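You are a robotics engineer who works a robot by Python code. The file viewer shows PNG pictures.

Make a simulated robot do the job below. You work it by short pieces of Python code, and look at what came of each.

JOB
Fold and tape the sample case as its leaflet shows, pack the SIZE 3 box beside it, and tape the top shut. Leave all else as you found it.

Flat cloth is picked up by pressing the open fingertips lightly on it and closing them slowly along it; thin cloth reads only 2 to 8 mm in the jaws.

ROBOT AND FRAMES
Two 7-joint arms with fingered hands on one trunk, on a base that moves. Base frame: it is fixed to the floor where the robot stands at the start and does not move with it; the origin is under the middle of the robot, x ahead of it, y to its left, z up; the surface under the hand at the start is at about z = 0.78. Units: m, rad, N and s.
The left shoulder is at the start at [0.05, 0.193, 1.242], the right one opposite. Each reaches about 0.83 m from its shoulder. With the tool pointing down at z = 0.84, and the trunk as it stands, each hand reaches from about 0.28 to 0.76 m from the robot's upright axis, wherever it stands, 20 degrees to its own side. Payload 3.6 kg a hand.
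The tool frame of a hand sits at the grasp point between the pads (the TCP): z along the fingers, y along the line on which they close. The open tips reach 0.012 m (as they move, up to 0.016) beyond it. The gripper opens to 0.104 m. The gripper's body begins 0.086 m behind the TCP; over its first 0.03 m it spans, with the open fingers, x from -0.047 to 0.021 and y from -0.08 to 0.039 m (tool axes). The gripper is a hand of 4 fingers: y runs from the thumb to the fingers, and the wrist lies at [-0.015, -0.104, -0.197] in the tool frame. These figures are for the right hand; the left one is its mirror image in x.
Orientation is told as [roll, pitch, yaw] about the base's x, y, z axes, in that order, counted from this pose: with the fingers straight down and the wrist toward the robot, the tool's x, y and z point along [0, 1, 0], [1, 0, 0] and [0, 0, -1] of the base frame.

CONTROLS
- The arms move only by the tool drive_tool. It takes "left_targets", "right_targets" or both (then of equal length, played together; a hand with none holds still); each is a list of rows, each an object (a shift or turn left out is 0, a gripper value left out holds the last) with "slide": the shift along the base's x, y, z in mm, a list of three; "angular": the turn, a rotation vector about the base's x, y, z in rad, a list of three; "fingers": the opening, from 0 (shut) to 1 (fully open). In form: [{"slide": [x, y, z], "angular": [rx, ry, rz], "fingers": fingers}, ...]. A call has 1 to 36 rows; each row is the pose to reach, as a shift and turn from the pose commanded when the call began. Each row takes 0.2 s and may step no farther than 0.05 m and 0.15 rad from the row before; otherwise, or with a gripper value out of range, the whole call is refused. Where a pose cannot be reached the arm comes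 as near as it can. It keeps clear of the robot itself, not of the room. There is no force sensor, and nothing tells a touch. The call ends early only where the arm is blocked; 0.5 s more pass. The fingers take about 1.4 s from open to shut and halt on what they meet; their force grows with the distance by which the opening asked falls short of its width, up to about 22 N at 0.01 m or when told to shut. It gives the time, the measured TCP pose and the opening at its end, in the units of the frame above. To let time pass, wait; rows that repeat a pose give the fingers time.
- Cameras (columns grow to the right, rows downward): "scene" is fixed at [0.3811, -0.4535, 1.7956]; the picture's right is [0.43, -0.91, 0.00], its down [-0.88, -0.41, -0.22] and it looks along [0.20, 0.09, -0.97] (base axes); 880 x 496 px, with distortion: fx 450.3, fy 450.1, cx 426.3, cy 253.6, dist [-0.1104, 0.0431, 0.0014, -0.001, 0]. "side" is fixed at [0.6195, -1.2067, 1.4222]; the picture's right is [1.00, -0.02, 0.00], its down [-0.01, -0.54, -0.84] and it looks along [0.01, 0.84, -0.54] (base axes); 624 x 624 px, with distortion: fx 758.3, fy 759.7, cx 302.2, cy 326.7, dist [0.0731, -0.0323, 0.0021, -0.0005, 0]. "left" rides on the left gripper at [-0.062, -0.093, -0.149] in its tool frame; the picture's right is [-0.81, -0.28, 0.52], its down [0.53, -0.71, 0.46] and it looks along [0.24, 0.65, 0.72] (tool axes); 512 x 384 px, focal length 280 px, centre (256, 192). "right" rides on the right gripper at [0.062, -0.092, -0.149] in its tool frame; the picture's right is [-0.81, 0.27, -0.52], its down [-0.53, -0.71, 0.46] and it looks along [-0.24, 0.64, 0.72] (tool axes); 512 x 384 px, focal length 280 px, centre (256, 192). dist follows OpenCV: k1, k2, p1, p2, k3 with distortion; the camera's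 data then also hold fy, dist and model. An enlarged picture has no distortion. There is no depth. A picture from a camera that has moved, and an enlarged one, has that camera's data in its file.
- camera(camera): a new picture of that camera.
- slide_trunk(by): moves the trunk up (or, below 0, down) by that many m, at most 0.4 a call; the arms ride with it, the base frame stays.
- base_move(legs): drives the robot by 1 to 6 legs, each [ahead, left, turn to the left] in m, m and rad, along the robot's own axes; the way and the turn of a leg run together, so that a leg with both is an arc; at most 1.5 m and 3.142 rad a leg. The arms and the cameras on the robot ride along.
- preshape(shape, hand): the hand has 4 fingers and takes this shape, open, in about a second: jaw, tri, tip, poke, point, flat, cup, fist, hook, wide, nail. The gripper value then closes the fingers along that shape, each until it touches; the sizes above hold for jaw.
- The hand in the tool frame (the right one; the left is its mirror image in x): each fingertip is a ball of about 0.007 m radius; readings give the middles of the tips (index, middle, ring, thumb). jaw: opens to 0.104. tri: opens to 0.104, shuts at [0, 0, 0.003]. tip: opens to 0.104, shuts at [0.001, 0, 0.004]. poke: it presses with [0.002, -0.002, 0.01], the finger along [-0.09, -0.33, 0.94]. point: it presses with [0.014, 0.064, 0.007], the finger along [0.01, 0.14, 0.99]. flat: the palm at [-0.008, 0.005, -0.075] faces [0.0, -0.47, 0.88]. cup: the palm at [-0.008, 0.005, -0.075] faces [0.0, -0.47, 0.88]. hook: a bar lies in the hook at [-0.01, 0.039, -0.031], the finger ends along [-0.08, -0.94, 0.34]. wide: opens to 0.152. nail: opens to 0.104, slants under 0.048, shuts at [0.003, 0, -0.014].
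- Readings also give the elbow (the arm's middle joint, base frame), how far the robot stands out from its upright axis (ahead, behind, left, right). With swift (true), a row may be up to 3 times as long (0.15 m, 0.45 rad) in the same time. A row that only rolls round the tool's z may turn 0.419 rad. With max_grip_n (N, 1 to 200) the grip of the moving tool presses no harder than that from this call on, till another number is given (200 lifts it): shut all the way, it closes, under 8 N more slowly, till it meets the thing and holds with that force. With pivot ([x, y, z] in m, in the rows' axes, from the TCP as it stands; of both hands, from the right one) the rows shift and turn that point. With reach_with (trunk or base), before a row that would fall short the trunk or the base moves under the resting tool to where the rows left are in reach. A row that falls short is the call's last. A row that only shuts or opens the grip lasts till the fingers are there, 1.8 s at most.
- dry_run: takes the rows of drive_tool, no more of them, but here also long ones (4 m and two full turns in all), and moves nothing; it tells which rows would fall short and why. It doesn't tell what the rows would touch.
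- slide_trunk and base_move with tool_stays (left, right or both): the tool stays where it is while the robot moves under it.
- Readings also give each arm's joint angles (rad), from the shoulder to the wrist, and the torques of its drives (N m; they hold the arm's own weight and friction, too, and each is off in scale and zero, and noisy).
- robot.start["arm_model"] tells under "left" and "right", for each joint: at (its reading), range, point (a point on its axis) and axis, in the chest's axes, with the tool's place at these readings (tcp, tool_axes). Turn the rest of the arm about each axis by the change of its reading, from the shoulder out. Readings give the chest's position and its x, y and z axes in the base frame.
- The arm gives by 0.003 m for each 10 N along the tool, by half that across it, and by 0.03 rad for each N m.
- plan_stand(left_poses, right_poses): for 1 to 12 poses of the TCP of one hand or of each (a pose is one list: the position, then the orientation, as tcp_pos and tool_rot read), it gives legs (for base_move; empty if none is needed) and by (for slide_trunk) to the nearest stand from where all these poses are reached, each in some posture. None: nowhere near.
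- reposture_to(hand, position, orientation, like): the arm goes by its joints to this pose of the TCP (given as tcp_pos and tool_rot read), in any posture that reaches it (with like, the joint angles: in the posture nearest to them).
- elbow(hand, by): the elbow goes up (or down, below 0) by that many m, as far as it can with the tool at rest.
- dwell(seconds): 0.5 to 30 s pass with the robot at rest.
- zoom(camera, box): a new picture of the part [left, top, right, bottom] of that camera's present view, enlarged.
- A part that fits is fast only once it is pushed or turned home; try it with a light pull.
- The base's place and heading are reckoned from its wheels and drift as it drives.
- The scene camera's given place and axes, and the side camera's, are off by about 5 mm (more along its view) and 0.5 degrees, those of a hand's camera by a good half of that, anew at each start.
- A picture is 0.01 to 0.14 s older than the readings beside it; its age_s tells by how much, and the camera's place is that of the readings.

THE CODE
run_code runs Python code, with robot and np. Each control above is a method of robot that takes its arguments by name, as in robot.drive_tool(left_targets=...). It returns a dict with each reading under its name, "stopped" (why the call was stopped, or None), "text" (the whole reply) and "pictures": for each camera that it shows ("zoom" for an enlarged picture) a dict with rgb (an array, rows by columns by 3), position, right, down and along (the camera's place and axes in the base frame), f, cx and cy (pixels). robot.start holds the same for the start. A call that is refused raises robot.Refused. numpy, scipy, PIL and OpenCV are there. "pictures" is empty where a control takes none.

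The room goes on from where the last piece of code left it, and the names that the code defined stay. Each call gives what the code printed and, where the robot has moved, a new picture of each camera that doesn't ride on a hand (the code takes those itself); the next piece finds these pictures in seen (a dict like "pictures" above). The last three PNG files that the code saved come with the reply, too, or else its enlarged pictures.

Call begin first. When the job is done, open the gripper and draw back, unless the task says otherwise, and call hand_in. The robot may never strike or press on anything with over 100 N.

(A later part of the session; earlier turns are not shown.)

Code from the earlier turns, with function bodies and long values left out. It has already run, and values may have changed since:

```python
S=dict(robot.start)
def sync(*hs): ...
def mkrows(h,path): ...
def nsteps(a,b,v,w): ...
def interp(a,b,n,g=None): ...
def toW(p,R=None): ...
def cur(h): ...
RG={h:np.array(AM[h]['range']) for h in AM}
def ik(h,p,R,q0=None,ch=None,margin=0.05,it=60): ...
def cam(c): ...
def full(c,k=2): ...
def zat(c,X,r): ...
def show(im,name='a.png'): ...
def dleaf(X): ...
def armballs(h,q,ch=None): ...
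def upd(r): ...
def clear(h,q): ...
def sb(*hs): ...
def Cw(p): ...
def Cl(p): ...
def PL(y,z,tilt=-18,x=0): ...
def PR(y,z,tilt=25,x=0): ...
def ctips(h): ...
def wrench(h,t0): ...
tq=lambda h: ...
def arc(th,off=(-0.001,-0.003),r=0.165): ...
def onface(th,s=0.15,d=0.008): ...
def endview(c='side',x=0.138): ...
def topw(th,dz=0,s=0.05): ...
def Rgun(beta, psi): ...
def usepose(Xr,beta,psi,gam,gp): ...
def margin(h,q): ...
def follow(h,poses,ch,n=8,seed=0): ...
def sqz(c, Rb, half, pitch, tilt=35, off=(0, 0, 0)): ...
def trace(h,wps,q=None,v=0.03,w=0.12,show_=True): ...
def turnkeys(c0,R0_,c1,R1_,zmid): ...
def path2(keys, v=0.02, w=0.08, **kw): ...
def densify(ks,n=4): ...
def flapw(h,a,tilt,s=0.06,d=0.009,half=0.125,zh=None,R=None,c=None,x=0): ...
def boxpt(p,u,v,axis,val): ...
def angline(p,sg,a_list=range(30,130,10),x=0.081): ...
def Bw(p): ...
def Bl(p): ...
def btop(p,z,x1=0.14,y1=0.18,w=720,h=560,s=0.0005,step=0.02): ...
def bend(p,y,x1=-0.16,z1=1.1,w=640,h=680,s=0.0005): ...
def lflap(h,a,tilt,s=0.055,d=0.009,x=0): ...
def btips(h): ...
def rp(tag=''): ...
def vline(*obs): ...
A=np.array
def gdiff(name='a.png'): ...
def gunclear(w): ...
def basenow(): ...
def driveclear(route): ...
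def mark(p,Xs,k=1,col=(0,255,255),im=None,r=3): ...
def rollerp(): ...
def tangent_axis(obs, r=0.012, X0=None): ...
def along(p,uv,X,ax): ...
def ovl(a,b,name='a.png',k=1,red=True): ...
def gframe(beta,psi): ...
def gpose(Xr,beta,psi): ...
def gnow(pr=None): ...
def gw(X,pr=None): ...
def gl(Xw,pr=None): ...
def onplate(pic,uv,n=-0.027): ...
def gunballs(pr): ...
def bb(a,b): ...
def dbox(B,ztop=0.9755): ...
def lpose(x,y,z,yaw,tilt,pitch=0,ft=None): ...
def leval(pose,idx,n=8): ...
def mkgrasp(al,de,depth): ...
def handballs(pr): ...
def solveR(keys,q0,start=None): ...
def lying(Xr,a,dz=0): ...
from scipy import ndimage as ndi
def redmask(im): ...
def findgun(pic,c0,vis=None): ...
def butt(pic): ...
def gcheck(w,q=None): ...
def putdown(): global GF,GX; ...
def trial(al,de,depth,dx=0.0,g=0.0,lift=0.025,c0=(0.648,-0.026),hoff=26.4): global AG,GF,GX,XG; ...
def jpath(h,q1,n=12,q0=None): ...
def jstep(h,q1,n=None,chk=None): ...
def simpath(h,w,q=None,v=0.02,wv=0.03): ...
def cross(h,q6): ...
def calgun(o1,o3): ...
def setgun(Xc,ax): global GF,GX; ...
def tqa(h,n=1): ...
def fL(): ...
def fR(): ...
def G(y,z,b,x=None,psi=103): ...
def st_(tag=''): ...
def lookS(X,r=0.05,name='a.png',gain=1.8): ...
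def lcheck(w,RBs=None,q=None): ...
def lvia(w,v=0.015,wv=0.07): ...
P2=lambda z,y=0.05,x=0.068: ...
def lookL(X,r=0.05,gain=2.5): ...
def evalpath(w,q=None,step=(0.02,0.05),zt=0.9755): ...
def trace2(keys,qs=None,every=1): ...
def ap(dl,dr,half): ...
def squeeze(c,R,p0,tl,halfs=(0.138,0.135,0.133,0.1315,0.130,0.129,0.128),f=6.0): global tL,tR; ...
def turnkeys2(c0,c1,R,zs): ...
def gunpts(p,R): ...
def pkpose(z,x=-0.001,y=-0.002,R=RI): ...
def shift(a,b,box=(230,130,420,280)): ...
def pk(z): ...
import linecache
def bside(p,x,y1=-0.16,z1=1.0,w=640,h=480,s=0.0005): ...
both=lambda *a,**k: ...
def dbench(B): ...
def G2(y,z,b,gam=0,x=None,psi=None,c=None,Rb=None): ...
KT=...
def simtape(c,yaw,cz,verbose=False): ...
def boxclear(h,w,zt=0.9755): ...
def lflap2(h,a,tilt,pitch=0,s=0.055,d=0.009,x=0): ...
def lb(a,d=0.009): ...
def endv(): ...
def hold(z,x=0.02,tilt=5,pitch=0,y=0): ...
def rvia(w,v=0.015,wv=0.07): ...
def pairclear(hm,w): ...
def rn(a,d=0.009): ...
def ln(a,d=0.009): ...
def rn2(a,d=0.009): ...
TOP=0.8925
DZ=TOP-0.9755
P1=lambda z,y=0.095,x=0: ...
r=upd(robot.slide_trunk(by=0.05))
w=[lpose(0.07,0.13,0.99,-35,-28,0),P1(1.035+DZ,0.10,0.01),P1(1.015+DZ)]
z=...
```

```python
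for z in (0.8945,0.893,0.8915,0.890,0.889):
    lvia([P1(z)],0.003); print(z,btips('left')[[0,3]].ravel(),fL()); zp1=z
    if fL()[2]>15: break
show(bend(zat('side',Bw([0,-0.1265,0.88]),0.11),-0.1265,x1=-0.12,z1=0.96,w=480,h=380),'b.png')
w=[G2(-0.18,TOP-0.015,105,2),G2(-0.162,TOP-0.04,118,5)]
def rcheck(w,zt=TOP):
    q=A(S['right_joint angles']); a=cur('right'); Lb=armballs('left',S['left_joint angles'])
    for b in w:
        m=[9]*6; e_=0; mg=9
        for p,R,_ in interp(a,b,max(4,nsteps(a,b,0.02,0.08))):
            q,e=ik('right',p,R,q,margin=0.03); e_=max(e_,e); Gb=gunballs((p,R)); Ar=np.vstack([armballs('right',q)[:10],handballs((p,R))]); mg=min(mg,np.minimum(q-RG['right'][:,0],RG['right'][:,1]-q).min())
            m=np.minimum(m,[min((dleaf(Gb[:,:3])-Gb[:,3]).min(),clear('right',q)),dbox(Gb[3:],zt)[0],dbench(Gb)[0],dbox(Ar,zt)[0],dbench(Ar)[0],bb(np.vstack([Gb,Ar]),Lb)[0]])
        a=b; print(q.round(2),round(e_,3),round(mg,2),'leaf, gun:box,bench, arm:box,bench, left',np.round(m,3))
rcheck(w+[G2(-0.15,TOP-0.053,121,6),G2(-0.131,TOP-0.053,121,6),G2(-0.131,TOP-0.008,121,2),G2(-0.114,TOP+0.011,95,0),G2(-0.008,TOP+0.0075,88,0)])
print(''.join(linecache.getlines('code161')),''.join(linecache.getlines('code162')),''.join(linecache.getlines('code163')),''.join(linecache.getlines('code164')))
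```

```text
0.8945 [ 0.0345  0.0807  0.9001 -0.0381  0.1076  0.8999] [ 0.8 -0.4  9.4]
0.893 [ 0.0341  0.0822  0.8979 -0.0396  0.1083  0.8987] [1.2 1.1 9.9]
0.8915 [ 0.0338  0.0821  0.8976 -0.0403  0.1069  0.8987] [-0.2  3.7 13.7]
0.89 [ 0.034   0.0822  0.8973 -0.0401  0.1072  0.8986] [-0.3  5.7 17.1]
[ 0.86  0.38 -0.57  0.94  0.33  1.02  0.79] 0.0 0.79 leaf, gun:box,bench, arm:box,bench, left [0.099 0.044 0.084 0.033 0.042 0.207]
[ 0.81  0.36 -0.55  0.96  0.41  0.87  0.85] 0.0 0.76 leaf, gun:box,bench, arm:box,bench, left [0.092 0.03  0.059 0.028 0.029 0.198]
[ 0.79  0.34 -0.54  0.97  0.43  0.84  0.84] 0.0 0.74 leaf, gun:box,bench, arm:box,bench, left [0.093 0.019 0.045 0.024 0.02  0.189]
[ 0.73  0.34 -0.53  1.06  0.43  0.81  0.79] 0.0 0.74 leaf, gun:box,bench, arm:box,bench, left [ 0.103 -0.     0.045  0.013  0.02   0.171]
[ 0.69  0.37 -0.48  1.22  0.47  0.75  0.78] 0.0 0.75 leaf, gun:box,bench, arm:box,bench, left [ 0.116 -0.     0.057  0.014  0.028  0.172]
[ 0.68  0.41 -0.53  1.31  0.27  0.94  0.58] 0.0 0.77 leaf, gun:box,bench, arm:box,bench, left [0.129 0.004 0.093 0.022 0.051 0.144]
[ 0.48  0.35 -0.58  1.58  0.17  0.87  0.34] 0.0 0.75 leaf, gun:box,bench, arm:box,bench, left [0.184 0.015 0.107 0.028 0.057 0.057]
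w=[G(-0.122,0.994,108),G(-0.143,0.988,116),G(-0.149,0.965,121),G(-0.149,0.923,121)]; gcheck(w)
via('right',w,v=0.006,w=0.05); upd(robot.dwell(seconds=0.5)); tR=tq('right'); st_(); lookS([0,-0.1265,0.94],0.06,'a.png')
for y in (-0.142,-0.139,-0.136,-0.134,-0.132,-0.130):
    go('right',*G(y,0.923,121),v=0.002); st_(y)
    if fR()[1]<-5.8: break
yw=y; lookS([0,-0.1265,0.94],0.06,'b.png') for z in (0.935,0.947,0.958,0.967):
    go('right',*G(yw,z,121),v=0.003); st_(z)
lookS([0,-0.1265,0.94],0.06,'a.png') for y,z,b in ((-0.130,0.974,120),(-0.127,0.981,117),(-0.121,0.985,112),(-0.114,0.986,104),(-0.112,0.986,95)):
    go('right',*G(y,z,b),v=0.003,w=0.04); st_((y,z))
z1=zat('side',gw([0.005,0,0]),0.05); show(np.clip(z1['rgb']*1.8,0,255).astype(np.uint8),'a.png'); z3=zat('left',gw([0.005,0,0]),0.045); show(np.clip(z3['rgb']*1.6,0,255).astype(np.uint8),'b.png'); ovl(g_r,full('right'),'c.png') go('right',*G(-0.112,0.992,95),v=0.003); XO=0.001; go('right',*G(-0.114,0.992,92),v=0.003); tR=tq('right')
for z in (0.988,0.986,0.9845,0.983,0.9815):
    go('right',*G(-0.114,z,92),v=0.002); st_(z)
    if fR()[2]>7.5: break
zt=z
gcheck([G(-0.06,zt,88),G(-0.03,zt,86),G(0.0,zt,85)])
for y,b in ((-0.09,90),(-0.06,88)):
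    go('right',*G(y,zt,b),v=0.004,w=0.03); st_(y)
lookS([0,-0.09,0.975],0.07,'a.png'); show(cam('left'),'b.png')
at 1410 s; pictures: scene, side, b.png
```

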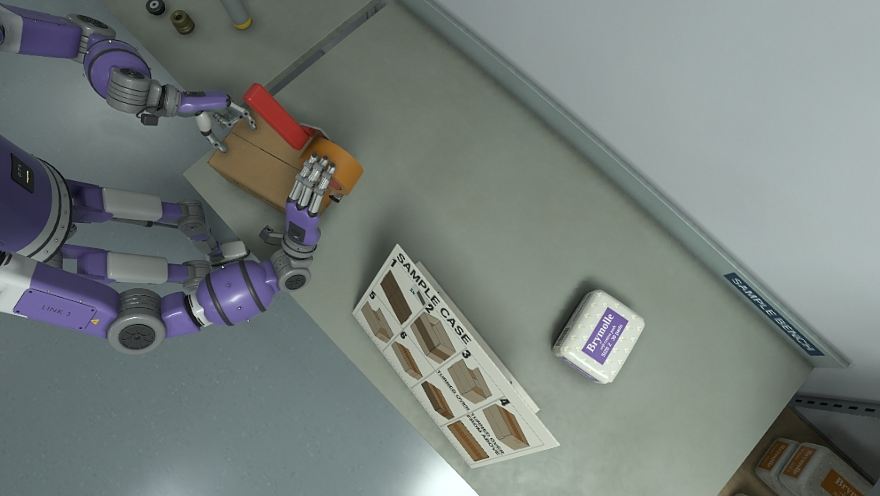

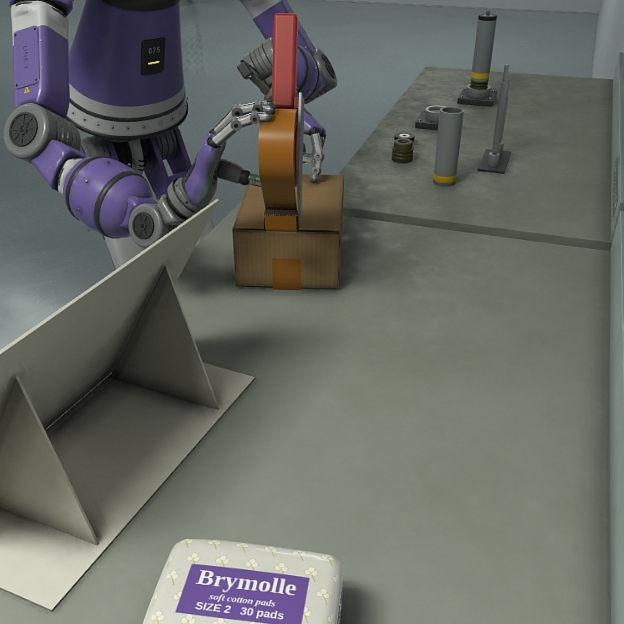

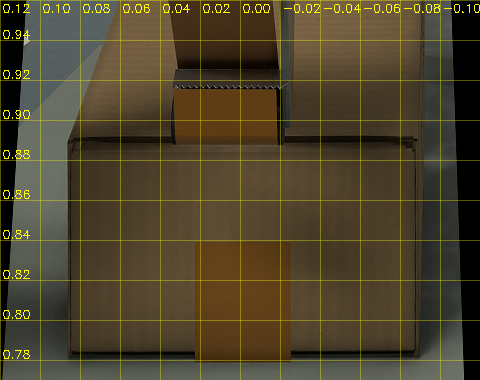

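```python
rvia(w,0.012,0.05); rvia([G2(-0.152,TOP-0.053,121,6)],0.005,0.04); upd(robot.dwell(seconds=0.6)); tR=tq('right'); st_(); sb('right')
lookS([-0.08,-0.14,0.86],0.15,'a.png',1.4); g_r=full('right')
for y in (-0.144,-0.140,-0.137,-0.134,-0.132,-0.130,-0.1285,-0.127):
    rvia([G2(y,TOP-0.053,121,6)],0.002); st_(y)
    if fR()[1]<-6.0: break
yw=y; lookS([0,-0.1265,0.855],0.06,'b.png')
```

```text
(array([ 0.0012, -0.1525,  0.84  ]), 'beta', np.float64(120.8)) R [0. 0. 0.] L [-3.9  4.5 18.5] (459, 53)
right p [0.6309 0.0442 0.9437] err mm [1.1 0.3 0.8] rot err [-0.3 -0.1  0.1] open 0.1018 q [0.796, 0.34, -0.545, 0.953, 0.414, 0.852, 0.855] el [0.186 0.156 0.972]
t 1415.0 base [0.163 0.504] -31.6 chest [0.192 0.483 1.243] bow 21.4 trunk [-0.463, 0.073]
clearance L,R 0.236 0.096
-0.144 (array([ 0.0008, -0.1438,  0.84  ]), 'beta', np.float64(120.8)) R [ 0.1 -0.2  0.2] L [-4.   3.8 18.7] (431, 54)
-0.14 (array([ 0.0011, -0.1404,  0.8396]), 'beta', np.float64(120.8)) R [ 0.4 -1.4  0.1] L [-3.6  2.5 18.8] (363, 55)
-0.137 (array([ 0.0006, -0.1395,  0.8402]), 'beta', np.float64(121.0)) R [ 0.7 -3.3  0.2] L [-3.   3.8 19.5] (477, 54)
-0.134 (array([ 0.    , -0.137 ,  0.8391]), 'beta', np.float64(120.4)) R [ 0.9 -5.9  0.5] L [-2.   2.2 18.4] (361, 58)
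-0.132 (array([ 0.0003, -0.1365,  0.8395]), 'beta', np.float64(120.0)) R [ 1.7 -7.8  0.8] L [-1.9  4.  18.8] (310, 60)
at 1420 s; pictures: scene, side, a.png, b.png
```

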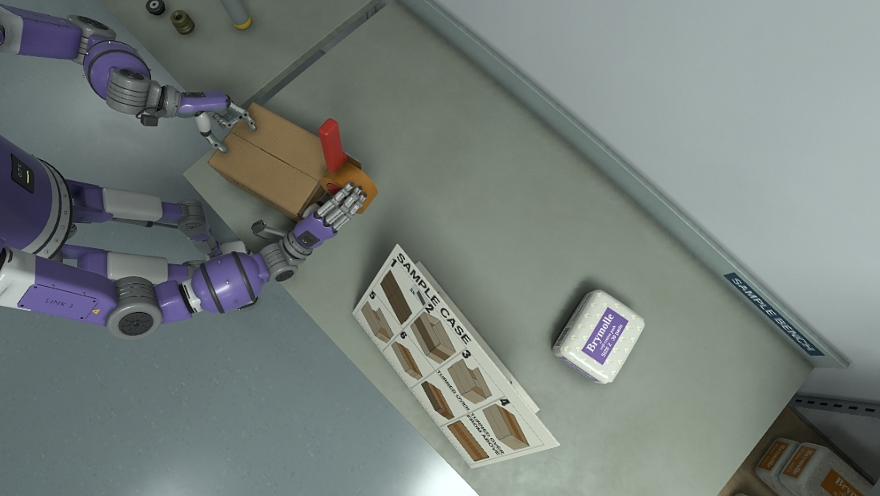

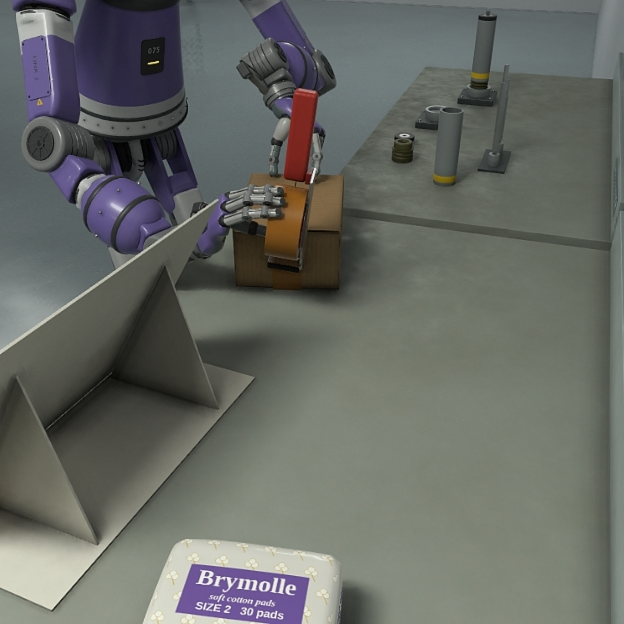

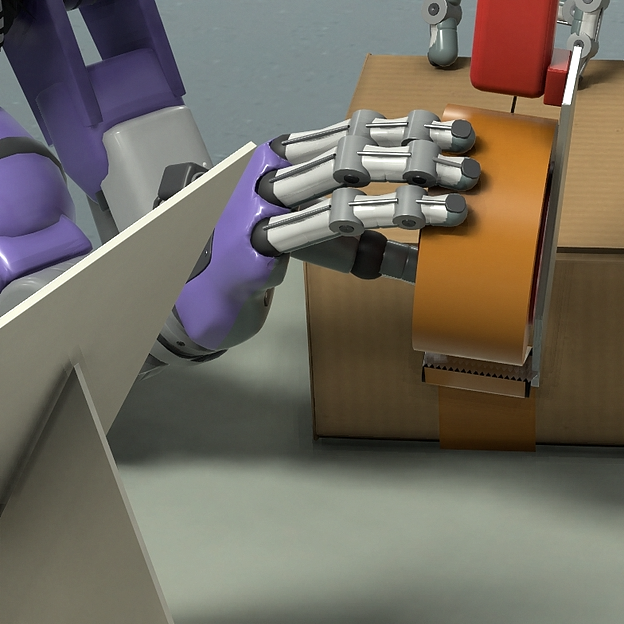

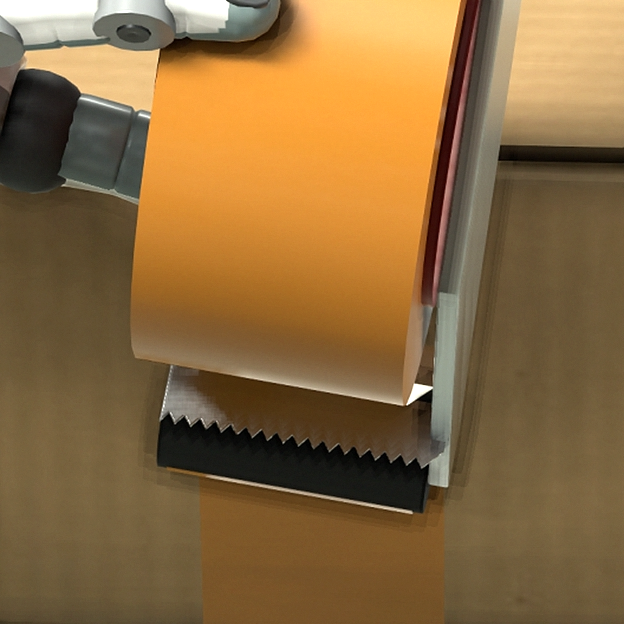

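```python
def butt(pic):
    m=ndi.binary_opening(redmask(pic['rgb']),iterations=2); m[:,235:]=False; m[:,:130]=False; ys,xs=np.nonzero(m); k=ys<ys.min()+6; return round(xs[k].mean()),int(ys.min())
ovl(g_r,full('right'),'a.png'); print(butt(cam('right')))
yw=-0.1325
for dz,gam in ((-0.044,6),(-0.035,5),(-0.026,4),(-0.017,3),(-0.0085,2)):
    rvia([G2(yw,TOP+dz,121,gam)],0.003,0.03); st_(dz)
    for k in range(2):
        if fR()[1]>-6.0: yw+=0.0012; rvia([G2(yw,TOP+dz,121,gam)],0.002); st_((dz,yw))
lookS([0,-0.1265,0.855],0.06,'b.png')
```

```text
(176, 61)
-0.044 (array([-0.0012, -0.1368,  0.8487]), 'beta', np.float64(119.8)) R [ 1.3 -7.6  0.3] L [-1.7  4.4 19.5] (176, 64)
-0.035 (array([-0.0007, -0.1376,  0.8573]), 'beta', np.float64(119.7)) R [ 1.7 -7.2  0.1] L [-2.1  5.1 18.8] (176, 65)
-0.026 (array([-0.0012, -0.1385,  0.8648]), 'beta', np.float64(119.6)) R [ 0.4 -6.2 -0.4] L [-1.9  4.9 19.2] (176, 65)
-0.017 (array([-0.0001, -0.1374,  0.8737]), 'beta', np.float64(119.7)) R [ 0.4 -6.5  0. ] L [-1.7  4.5 19.4] (176, 66)
-0.0085 (array([-0.0009, -0.1368,  0.8831]), 'beta', np.float64(119.5)) R [ 1.4 -7.1  0.4] L [-1.7  4.6 19.6] (176, 66)
at 1426 s; pictures: scene, side, a.png, b.png
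```

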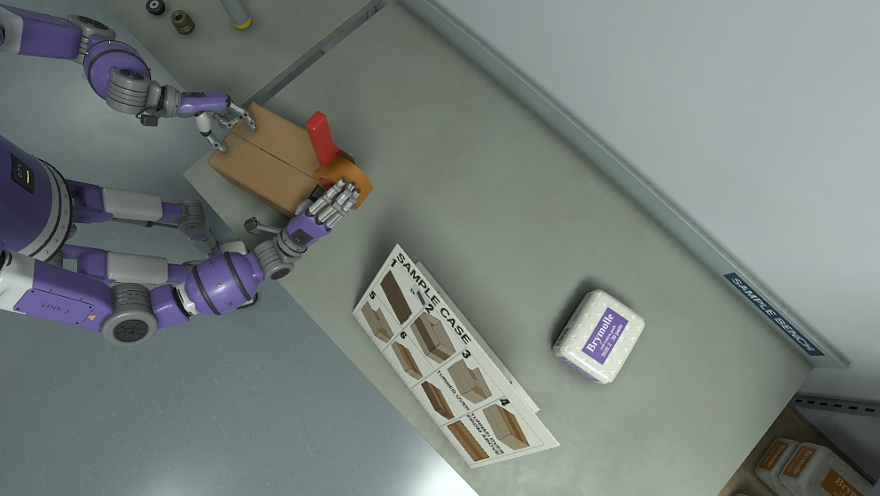

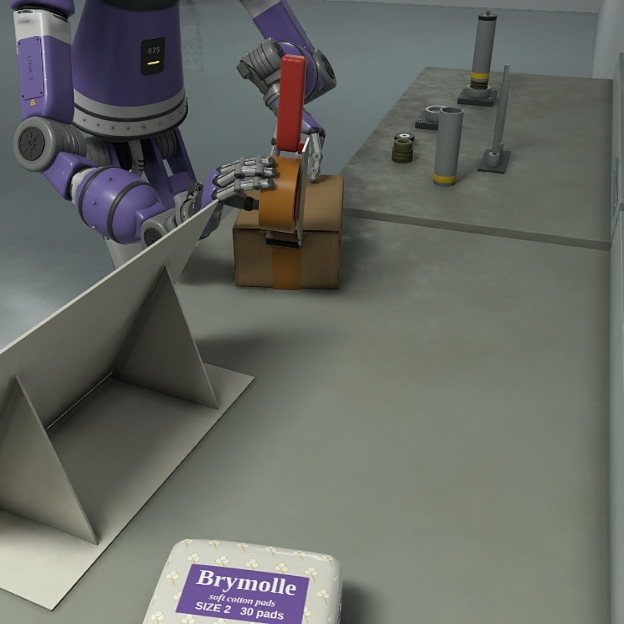

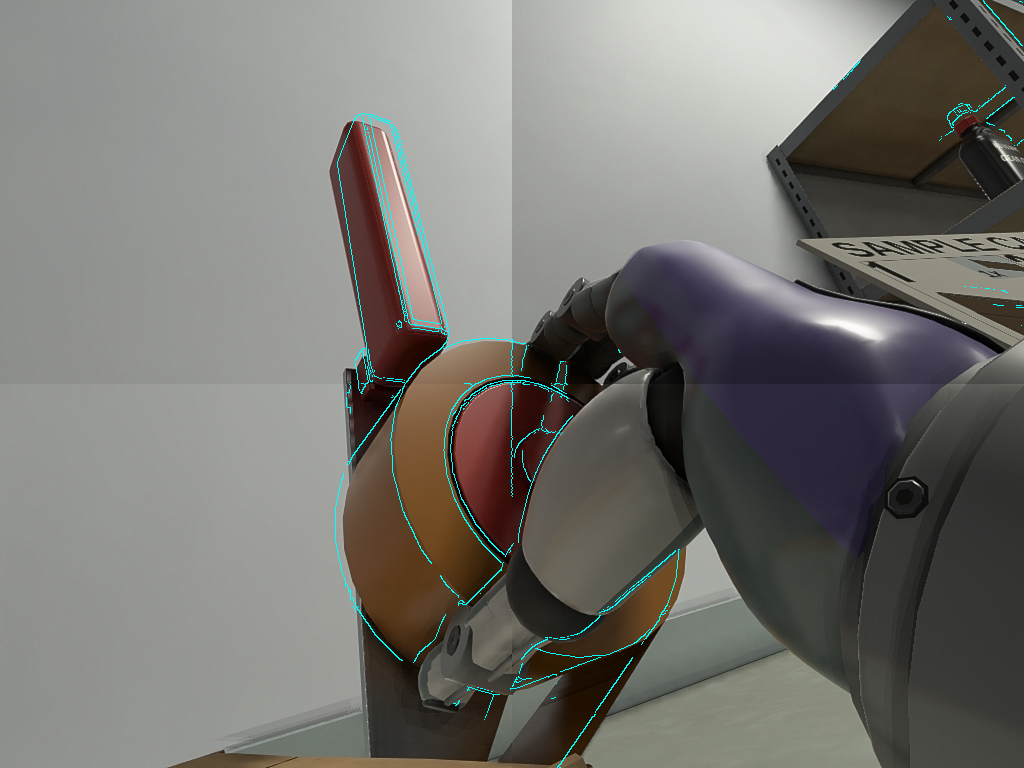

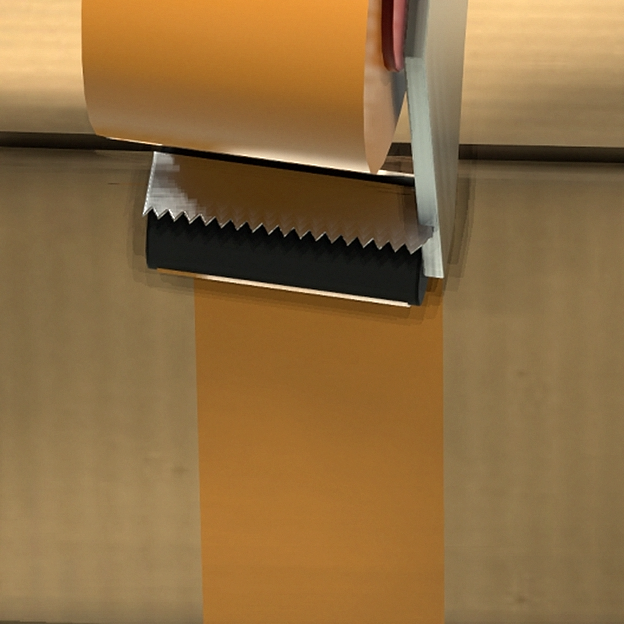

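```python
for y,dz,b,gam in ((-0.132,-0.001,120,1),(-0.129,0.006,117,0),(-0.123,0.010,112,-1),(-0.116,0.011,104,-2),(-0.113,0.0115,96,-2)):
    rvia([G2(y,TOP+dz,b,gam)],0.003,0.04); st_((y,dz))
z1=zat('side',gw([0.005,0,0]),0.05); show(np.clip(z1['rgb'].astype(float)*1.6,0,255).astype(np.uint8),'a.png'); z3=zat('left',gw([0.005,0,0]),0.045); show(np.clip(z3['rgb'].astype(float)*1.6,0,255).astype(np.uint8),'b.png'); ovl(g_r,full('right'),'c.png')
```

```text
(-0.132, -0.001) (array([ 0.0002, -0.1325,  0.8947]), 'beta', np.float64(119.6)) R [ 0.9 -5.   4.8] L [-1.5  3.4 17.6] (184, 61)
(-0.129, 0.006) (array([ 0.0005, -0.1288,  0.8991]), 'beta', np.float64(117.1)) R [ 0.6 -0.4  1.2] L [-1.9  4.6 19. ] (179, 64)
(-0.123, 0.01) (array([ 0.0016, -0.1235,  0.9035]), 'beta', np.float64(112.1)) R [-0.  -0.4  0.5] L [-1.8  3.3 18.1] (180, 65)
(-0.116, 0.011) (array([-0.0001, -0.1166,  0.9057]), 'beta', np.float64(103.8)) R [-0.4  0.   1. ] L [-3.   3.  19.1] (182, 64)
(-0.113, 0.0115) (array([ 0.0012, -0.1123,  0.9037]), 'beta', np.float64(95.9)) R [0.6 1.  1.4] L [-1.8  2.7 18.1] (183, 63)
at 1434 s; pictures: scene, side, a.png, b.png, c.png
```

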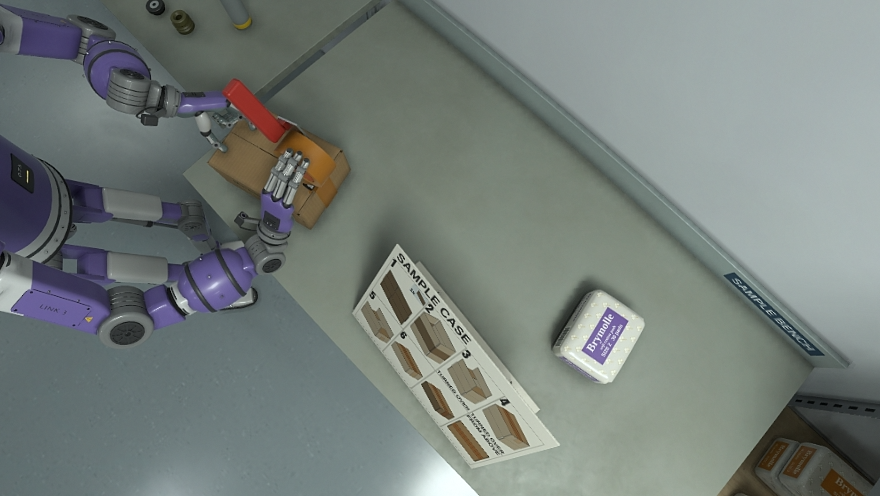

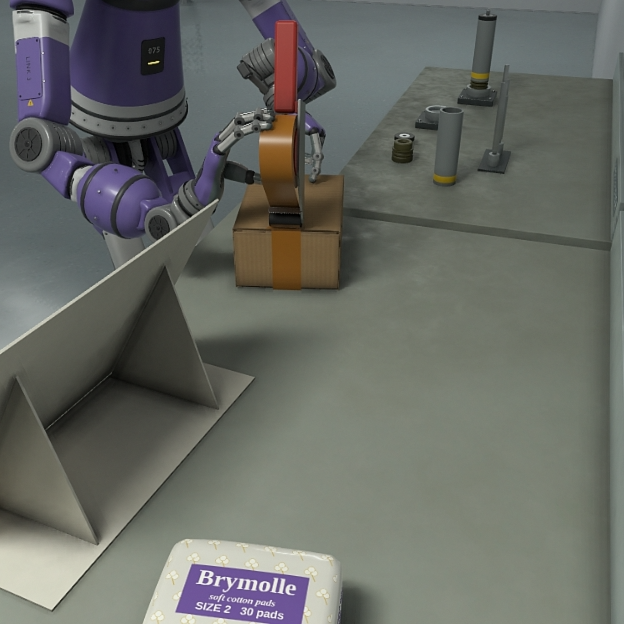

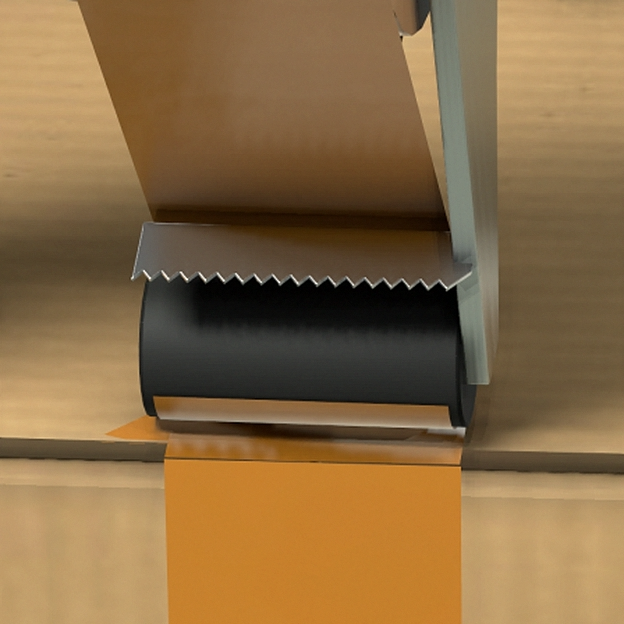

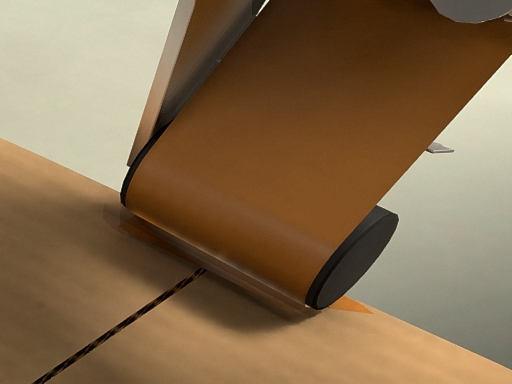

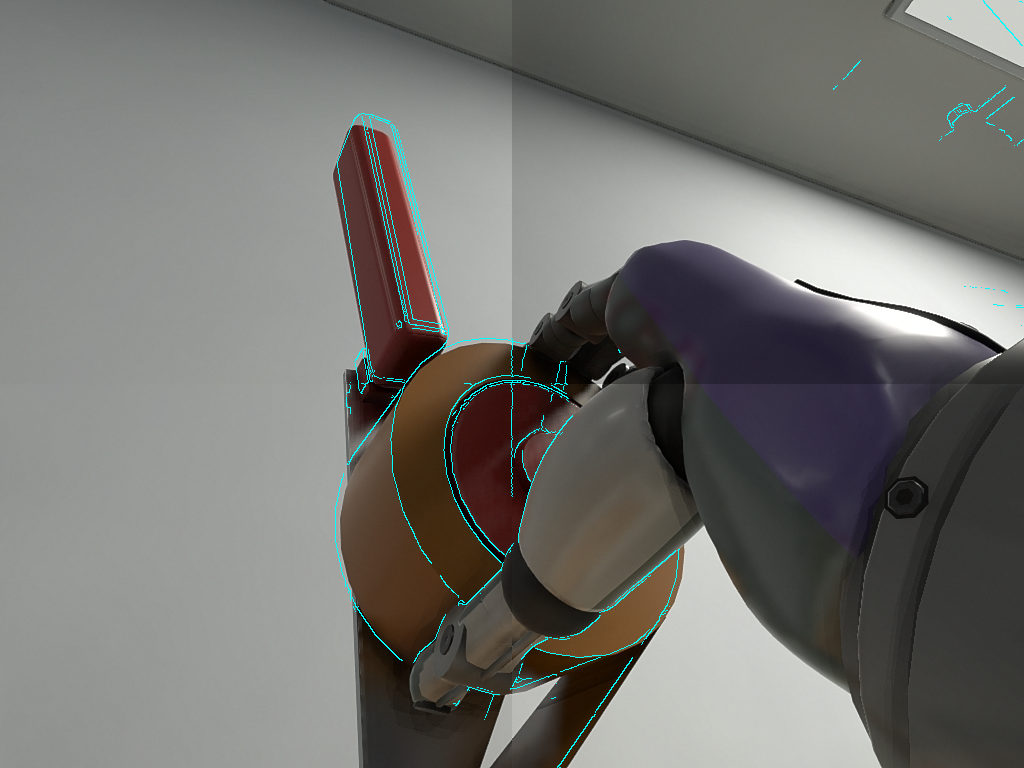

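```python
XO=0.001; rvia([G2(-0.114,TOP+0.014,93,-2)],0.003); tR=tq('right')
for dz in (0.0105,0.0085,0.007,0.0055,0.004):
    rvia([G2(-0.114,TOP+dz,93,-2)],0.002); st_(dz)
    if fR()[2]>8.0: break
zt=TOP+dz
rcheck([G2(-0.06,zt,88,-2),G2(-0.03,zt,88,-2),G2(-0.008,zt,88,-2)])
for y,b in ((-0.09,90),(-0.06,88)):
    rvia([G2(y,zt,b,-2)],0.004,0.03); st_(y)
lookS([0,-0.09,TOP],0.07,'a.png',1.5); show(cam('left'),'b.png')
```

```text
0.0105 (array([ 0.0009, -0.1138,  0.9035]), 'beta', np.float64(93.1)) R [ 0.6 -0.2  0.5] L [-1.6  3.3 18.3] (184, 62)
0.0085 (array([ 0.0019, -0.1127,  0.9042]), 'beta', np.float64(93.1)) R [ 1.1 -0.5  3.7] L [-1.1  1.6 18.1] (185, 61)
0.007 (array([ 0.0011, -0.1138,  0.9029]), 'beta', np.float64(93.1)) R [ 0.6 -0.3  7.2] L [-1.1  2.5 17.4] (185, 61)
0.0055 (array([ 0.0011, -0.1144,  0.9007]), 'beta', np.float64(93.0)) R [-0.4 -0.1  9.3] L [-0.9  1.5 17.6] (185, 60)
[ 0.57  0.36 -0.54  1.42  0.17  0.98  0.44] 0.0 0.76 leaf, gun:box,bench, arm:box,bench, left [0.179 0.014 0.105 0.024 0.048 0.097]
[ 0.52  0.34 -0.55  1.49  0.16  0.95  0.39] 0.0 0.74 leaf, gun:box,bench, arm:box,bench, left [0.225 0.014 0.105 0.024 0.048 0.076]
[ 0.48  0.32 -0.57  1.54  0.14  0.93  0.35] 0.0 0.72 leaf, gun:box,bench, arm:box,bench, left [0.253 0.014 0.105 0.024 0.048 0.057]
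-0.09 (array([ 0.0015, -0.0918,  0.9014]), 'beta', np.float64(89.6)) R [ 0.8 -1.3  9.2] L [-2.5  4.1 18.7] (183, 60)
-0.06 (array([ 0.0013, -0.0603,  0.9004]), 'beta', np.float64(87.6)) R [ 2.5 -1.9 10.4] L [-0.6  0.9 17.7] (184, 60)
at 1442 s; pictures: scene, side, a.png, b.png
```

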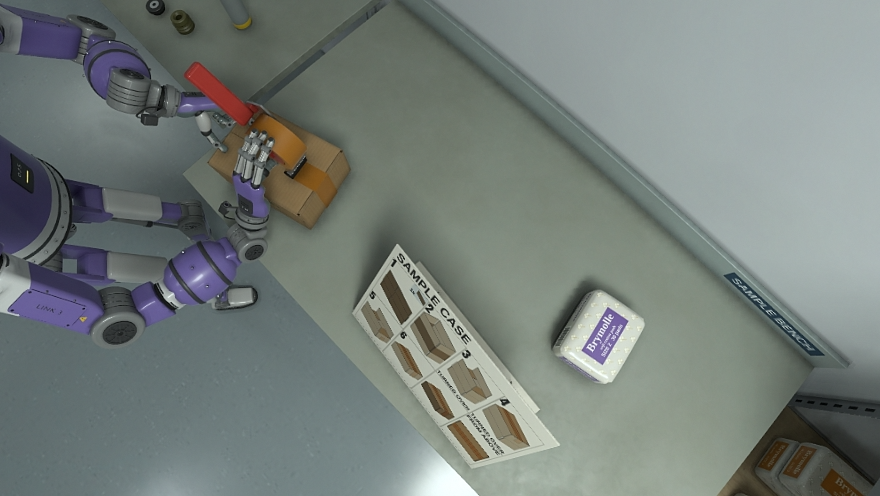

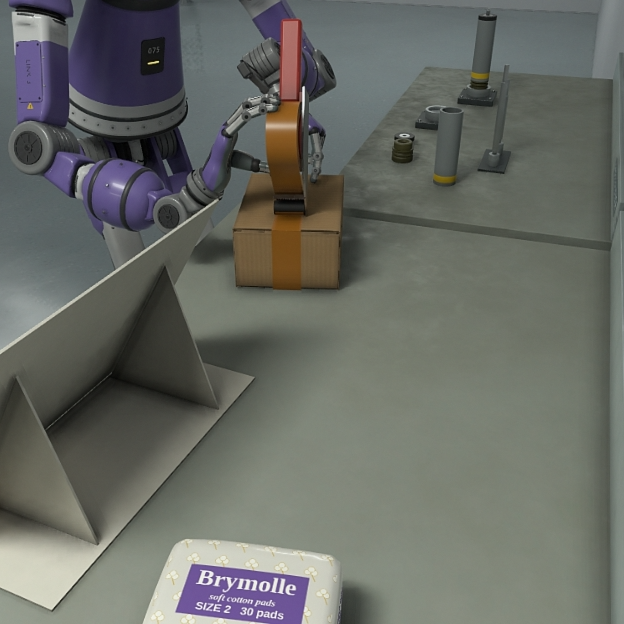

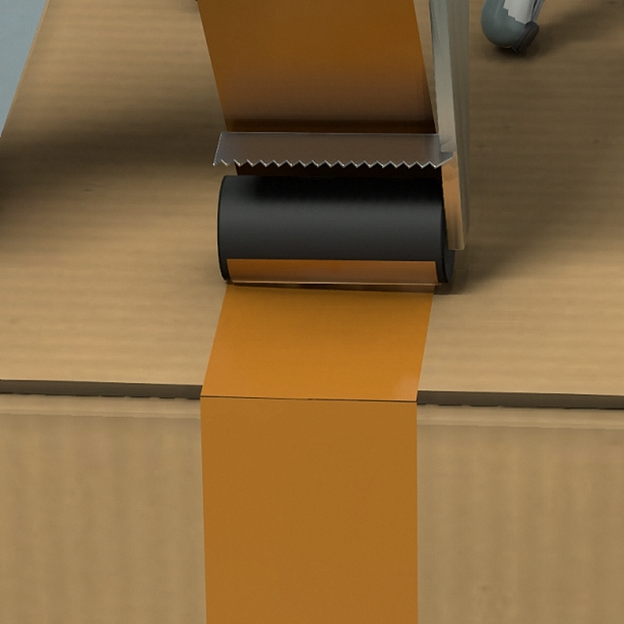

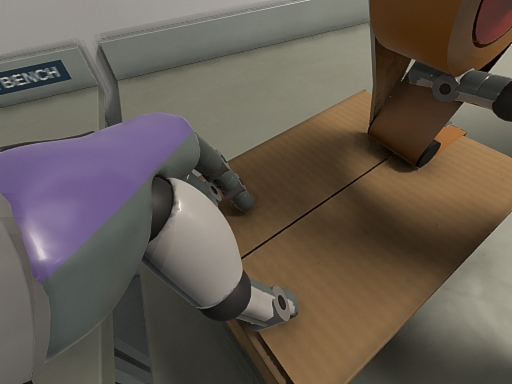

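```python
for y,b in ((-0.035,88),(-0.008,88)):
    rvia([G2(y,zt,b,-2)],0.004,0.03); st_(y)
lookS([0,-0.06,TOP],0.09,'a.png',1.5)
P2=lambda z,y=0.05,x=0.068:lpose(x,y,z,-88.4,-30,0)
wl=[P1(1.0+DZ,0.11),lpose(0.05,0.13,1.015+DZ,-50,-30,-3),P2(1.01+DZ,0.08,0.085),P2(0.992+DZ)]; qL=lcheck(wl); BL=armballs('left',qL)
KEY2=[(0.0,zt,88,-2),(0.06,zt,83,-2),(0.123,zt,75,-2),(0.147,TOP-0.0115,69,0),(0.131,TOP-0.0115,69,0),(0.131,TOP-0.053,69,4),(0.17,TOP-0.05,92,4),(0.23,TOP-0.05,112,4)]
q=A(S['right_joint angles']); a=cur('right')
for k in KEY2:
    b=G2(*k)
    for p,R,_ in interp(a,b,max(3,nsteps(a,b,0.01,0.05))): q,e=ik('right',p,R,q,margin=0.03)
    a=b; Ar=np.vstack([armballs('right',q)[:10],handballs(b)]); print(np.round(k,3),q.round(2),round(e,3),'arm-box',dbox(Ar,TOP),'gun-box',dbox(gunballs(b)[3:],TOP),'bench',dbench(Ar),'left',bb(BL,np.vstack([armballs('right',q),gunballs(b)])))
print(robot.dry_run(right_targets=mkrows('right',[(*toW(*G2(*k)),None) for k in KEY2]))['text'][:400])
```

```text
-0.035 (array([ 0.0019, -0.037 ,  0.9013]), 'beta', np.float64(87.5)) R [ 1.8 -2.7 10.8] L [-0.3  0.9 17.1] (184, 60)
-0.008 (array([ 0.0012, -0.0086,  0.902 ]), 'beta', np.float64(87.6)) R [ 2.  -3.7 10.4] L [-1.2  0.8 17.4] (184, 60)
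[ 0.57  0.61 -0.76  2.42  0.   -1.54  1.58] 0.0 0.03 right,leaf/tall [0.061 0.234] el [0.01 0.51 0.98]
[ 0.68  1.07 -0.67  2.26  0.74 -0.81  1.08] 0.0 0.13 right,leaf/tall [0.064 0.194] el [0.08 0.58 1.09]
[ 1.15  0.8  -0.86  1.59  1.67 -1.08 -0.16] 0.0 0.16 right,leaf/tall [0.046 0.14 ] el [0.12 0.46 1.08]
[ 1.16  0.71 -0.9   1.53  1.61 -1.05 -0.14] 0.0 0.02 right,leaf/tall [0.027 0.141] el [0.11 0.44 1.07]
[ 0.     0.898 88.    -2.   ] [ 0.46  0.31 -0.57  1.56  0.14  0.92  0.34] 0.0 arm-box (0.024, 16) gun-box (0.014, 27) bench (0.048, 9) left (0.028, 14, 67)
[ 0.06   0.898 83.    -2.   ] [ 0.37  0.27 -0.63  1.66  0.04  0.89  0.21] 0.0 arm-box (0.024, 16) gun-box (0.013, 27) bench (0.048, 9) left (0.032, 15, 50)
[ 0.123  0.898 75.    -2.   ] [ 0.3   0.22 -0.73  1.71 -0.09  0.87  0.06] 0.0 arm-box (0.023, 16) gun-box (0.014, 27) bench (0.051, 9) left (0.032, 15, 67)
[ 0.147  0.881 69.     0.   ] [ 0.28  0.21 -0.78  1.69 -0.17  0.86 -0.02] 0.0 arm-box (0.024, 16) gun-box (0.015, 46) bench (0.043, 9) left (0.031, 3, 43)
[ 0.131  0.881 69.     0.   ] [ 0.31  0.23 -0.76  1.68 -0.16  0.87  0.01] 0.0 arm-box (0.018, 16) gun-box (-0.001, 46) bench (0.041, 9) left (0.038, 15, 69)
[ 0.131  0.839 69.     4.   ] [ 0.32  0.21 -0.77  1.56 -0.16  0.9   0.  ] 0.0 arm-box (0.008, 14) gun-box (-0.001, 46) bench (0.015, 9) left (0.036, 15, 33)
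[ 0.17   0.842 92.     4.   ] [ 0.21  0.1  -0.72  1.59  0.02  0.87  0.1 ] 0.0 arm-box (0.017, 14) gun-box (0.024, 52) bench (0.023, 9) left (0.033, 15, 33)
[  0.23    0.842 112.      4.   ] [ 0.07 -0.02 -0.72  1.58  0.15  0.86  0.15] 0.0 arm-box (0.045, 17) gun-box (0.03, 14) bench (0.034, 9) left (0.042, 15, 35)
right hand would fall short: row 3, 4, 5, 6, 7, 8 (row 3: the arm would meet the other arm; short by 0.005 m and 0.017 rad; another posture of the arm reaches the last pose; with reach_with the robot looks for a place from which the rows are in reach)
right fingertips at the last pose, as now bent (base frame): [[0.634, 0.199, 1.011], [0.636, 0.183, 1.002], [0.631, 0.171, 0.993], [0.648, 0.246, 0.
at 1446 s; pictures: scene, side, a.png
```

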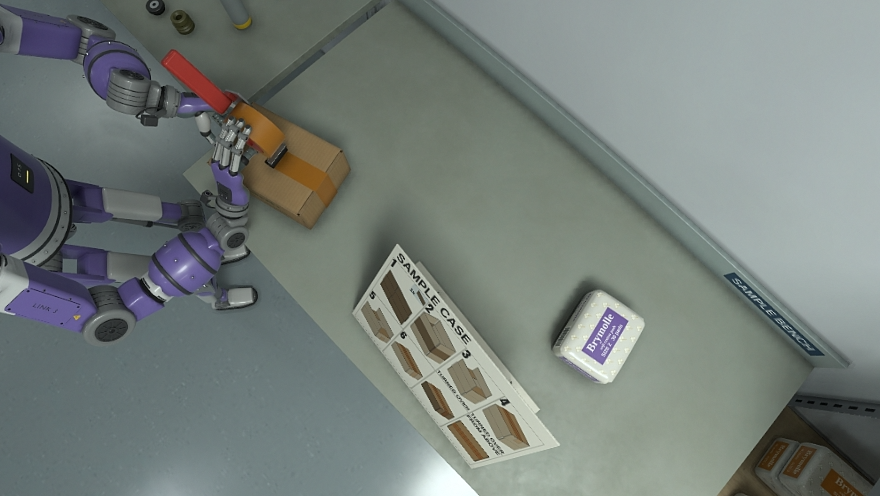

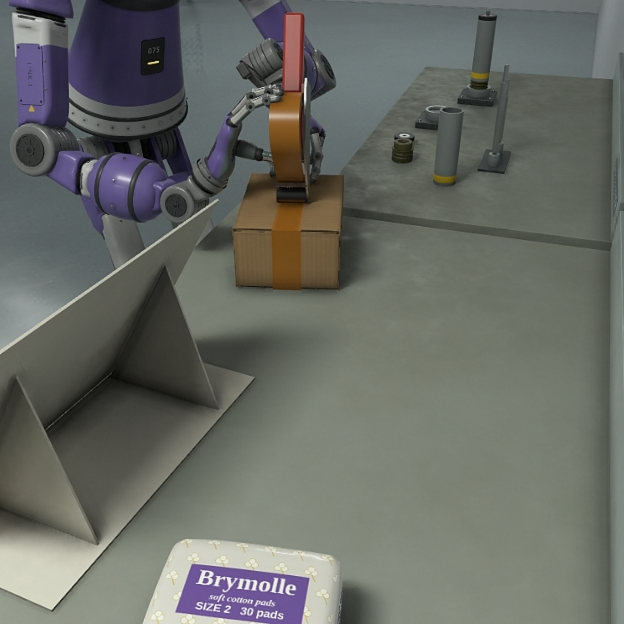

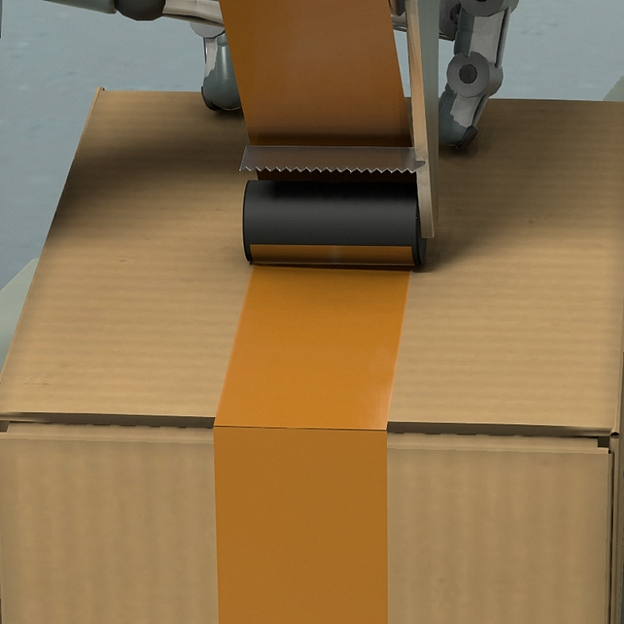

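```python
lvia([P1(0.99+DZ)],0.004); lvia(wl); upd(robot.dwell(seconds=0.6)); tL=tq('left'); sb('left'); st_()
for z in (0.985,0.982,0.980,0.978,0.976,0.974,0.972):
    lvia([P2(z+DZ)],0.002); print(round(z+DZ,4),btips('left')[[0,3]].ravel(),fL())
    if fL()[2]>16: break
zp=z+DZ; show(full('left'),'a.png'); lookS([0,-0.0,TOP],0.12,'b.png',1.4)
print(robot.dry_run(right_targets=mkrows('right',[(*toW(*G2(*k)),None) for k in KEY2]))['text'][:300])
```

```text
left p [0.6264 0.3099 0.9125] err mm [-0.1  0.1  0.5] rot err [-0.2 -0.1  0. ] open 0.0653 q [1.166, 0.717, -0.902, 1.545, 1.606, -1.045, -0.124] el [0.574 0.699 1.072]
t 1452.5 base [0.163 0.504] -31.6 chest [0.192 0.483 1.242] bow 21.5 trunk [-0.463, 0.073]
clearance L,R 0.145 0.269
 (array([ 0.0037, -0.0089,  0.9021]), 'beta', np.float64(87.8)) R [ 2.3 -3.  11.3] L [0. 0. 0.] (184, 60)
0.902 [0.0668 0.0107 0.9021 0.0684 0.089  0.9019] [-0.  -0.1 -0.3]
0.899 [0.0681 0.0114 0.9003 0.0697 0.0896 0.9001] [ 0.8 -0.2  1.9]
0.897 [0.0688 0.0107 0.8993 0.0698 0.0889 0.9011] [1.4 0.8 4.5]
0.895 [0.0683 0.0109 0.8984 0.0683 0.0884 0.8994] [ 3.  -0.2  9.4]
0.893 [0.0686 0.0104 0.8983 0.0688 0.0879 0.8995] [ 2.8  0.7 12.5]
0.891 [0.069  0.0104 0.8985 0.0681 0.088  0.8999] [ 3.2  0.8 16.3]
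every row is in reach
right fingertips at the last pose, as now bent (base frame): [[0.634, 0.199, 1.01], [0.636, 0.183, 1.003], [0.631, 0.171, 0.993], [0.648, 0.246, 0.904]]
at 1457 s; pictures: scene, side, a.png, b.png
```

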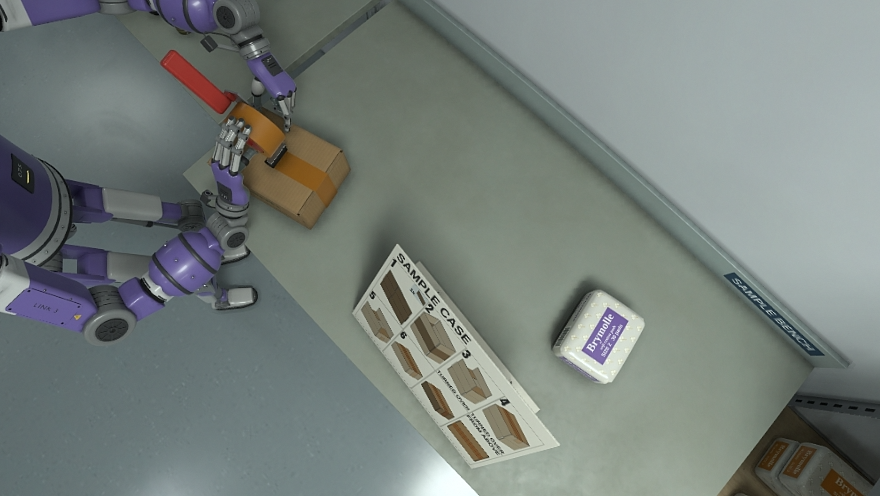

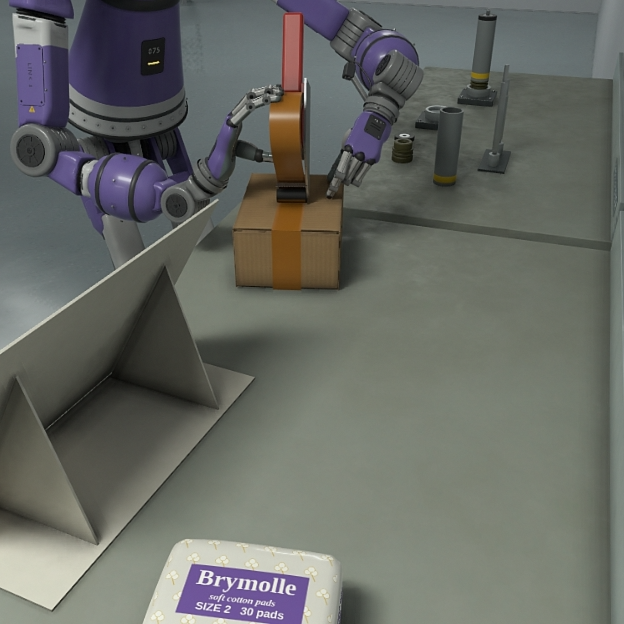

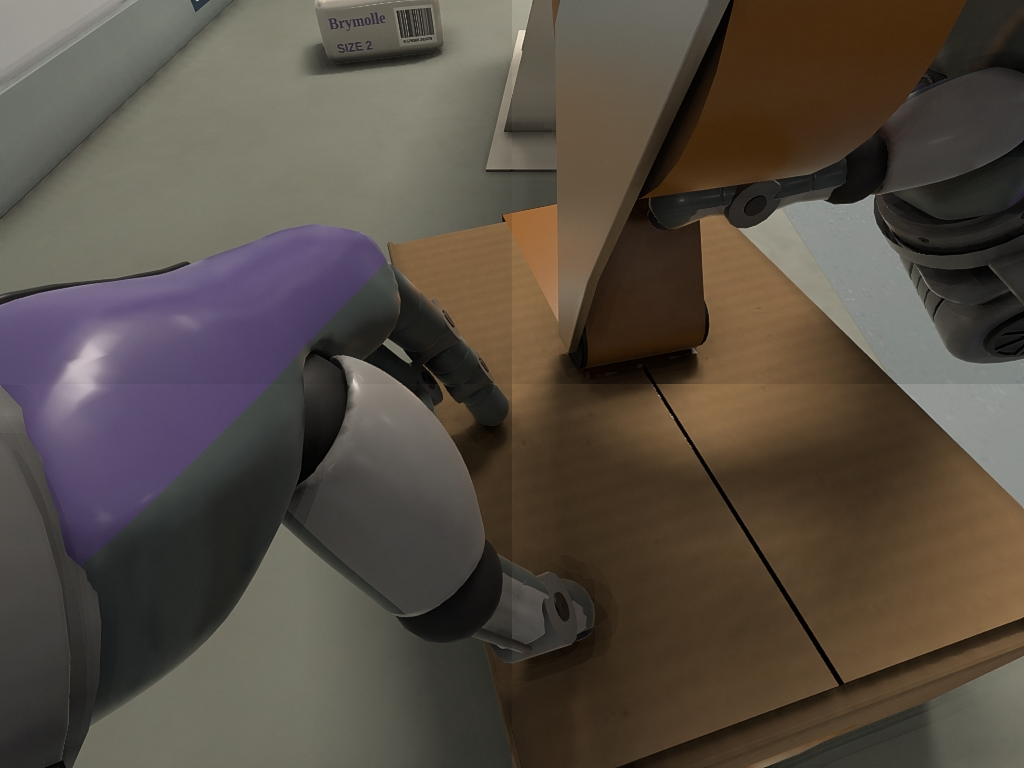

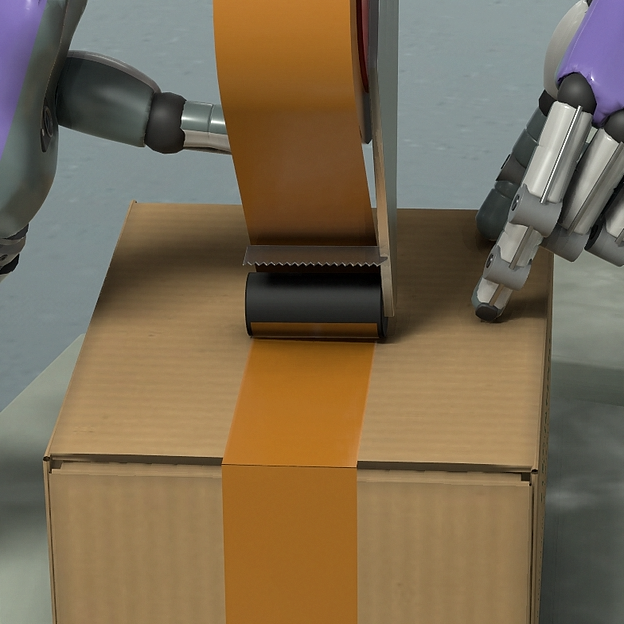

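```python
for y,b in ((0.025,86),(0.06,83),(0.09,80),(0.115,77)):
    rvia([G2(y,zt,b,-2)],0.004,0.03); st_(y)
lookS([0,0.04,TOP],0.12,'b.png',1.4); show(full('left'),'a.png')
for gam in (2,4,6):
    for psi in (104.6,102):
        b=G2(0.131,TOP-0.053,69,gam,psi=psi); q,e=ik('right',*b); Ar=np.vstack([armballs('right',q)[:10],handballs(b)]); print(gam,psi,dbox(Ar,TOP),dbench(Ar),Ar[9].round(3))
```

```text
0.025 (array([0.0009, 0.0236, 0.9019]), 'beta', np.float64(85.5)) R [ 2.  -4.4 11.5] L [ 3.3  0.6 12.7] (183, 62)
0.06 (array([0.0013, 0.0584, 0.9031]), 'beta', np.float64(82.1)) R [ 3.2 -5.1 11. ] L [ 4.9  1.4 14.1] (183, 62)
0.09 (array([0.0018, 0.0884, 0.9019]), 'beta', np.float64(79.3)) R [ 1.4 -5.2 11.7] L [ 4.6  1.7 13.6] (183, 63)
0.115 (array([0.0004, 0.1134, 0.9012]), 'beta', np.float64(76.2)) R [ 0.7 -6.2  9.9] L [ 4.1  2.5 13.7] (182, 64)
2 104.6 (0.009, 14) (0.009, 9) [0.357 0.323 0.835 0.052]
2 102 (0.01, 14) (0.01, 9) [0.355 0.332 0.835 0.052]
4 104.6 (0.008, 14) (0.015, 9) [0.357 0.323 0.841 0.052]
4 102 (0.009, 14) (0.016, 9) [0.355 0.332 0.841 0.052]
6 104.6 (0.008, 14) (0.021, 9) [0.357 0.323 0.848 0.052]
6 102 (0.009, 14) (0.022, 9) [0.355 0.332 0.848 0.052]
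at 1466 s; pictures: scene, side, b.png, a.png
```

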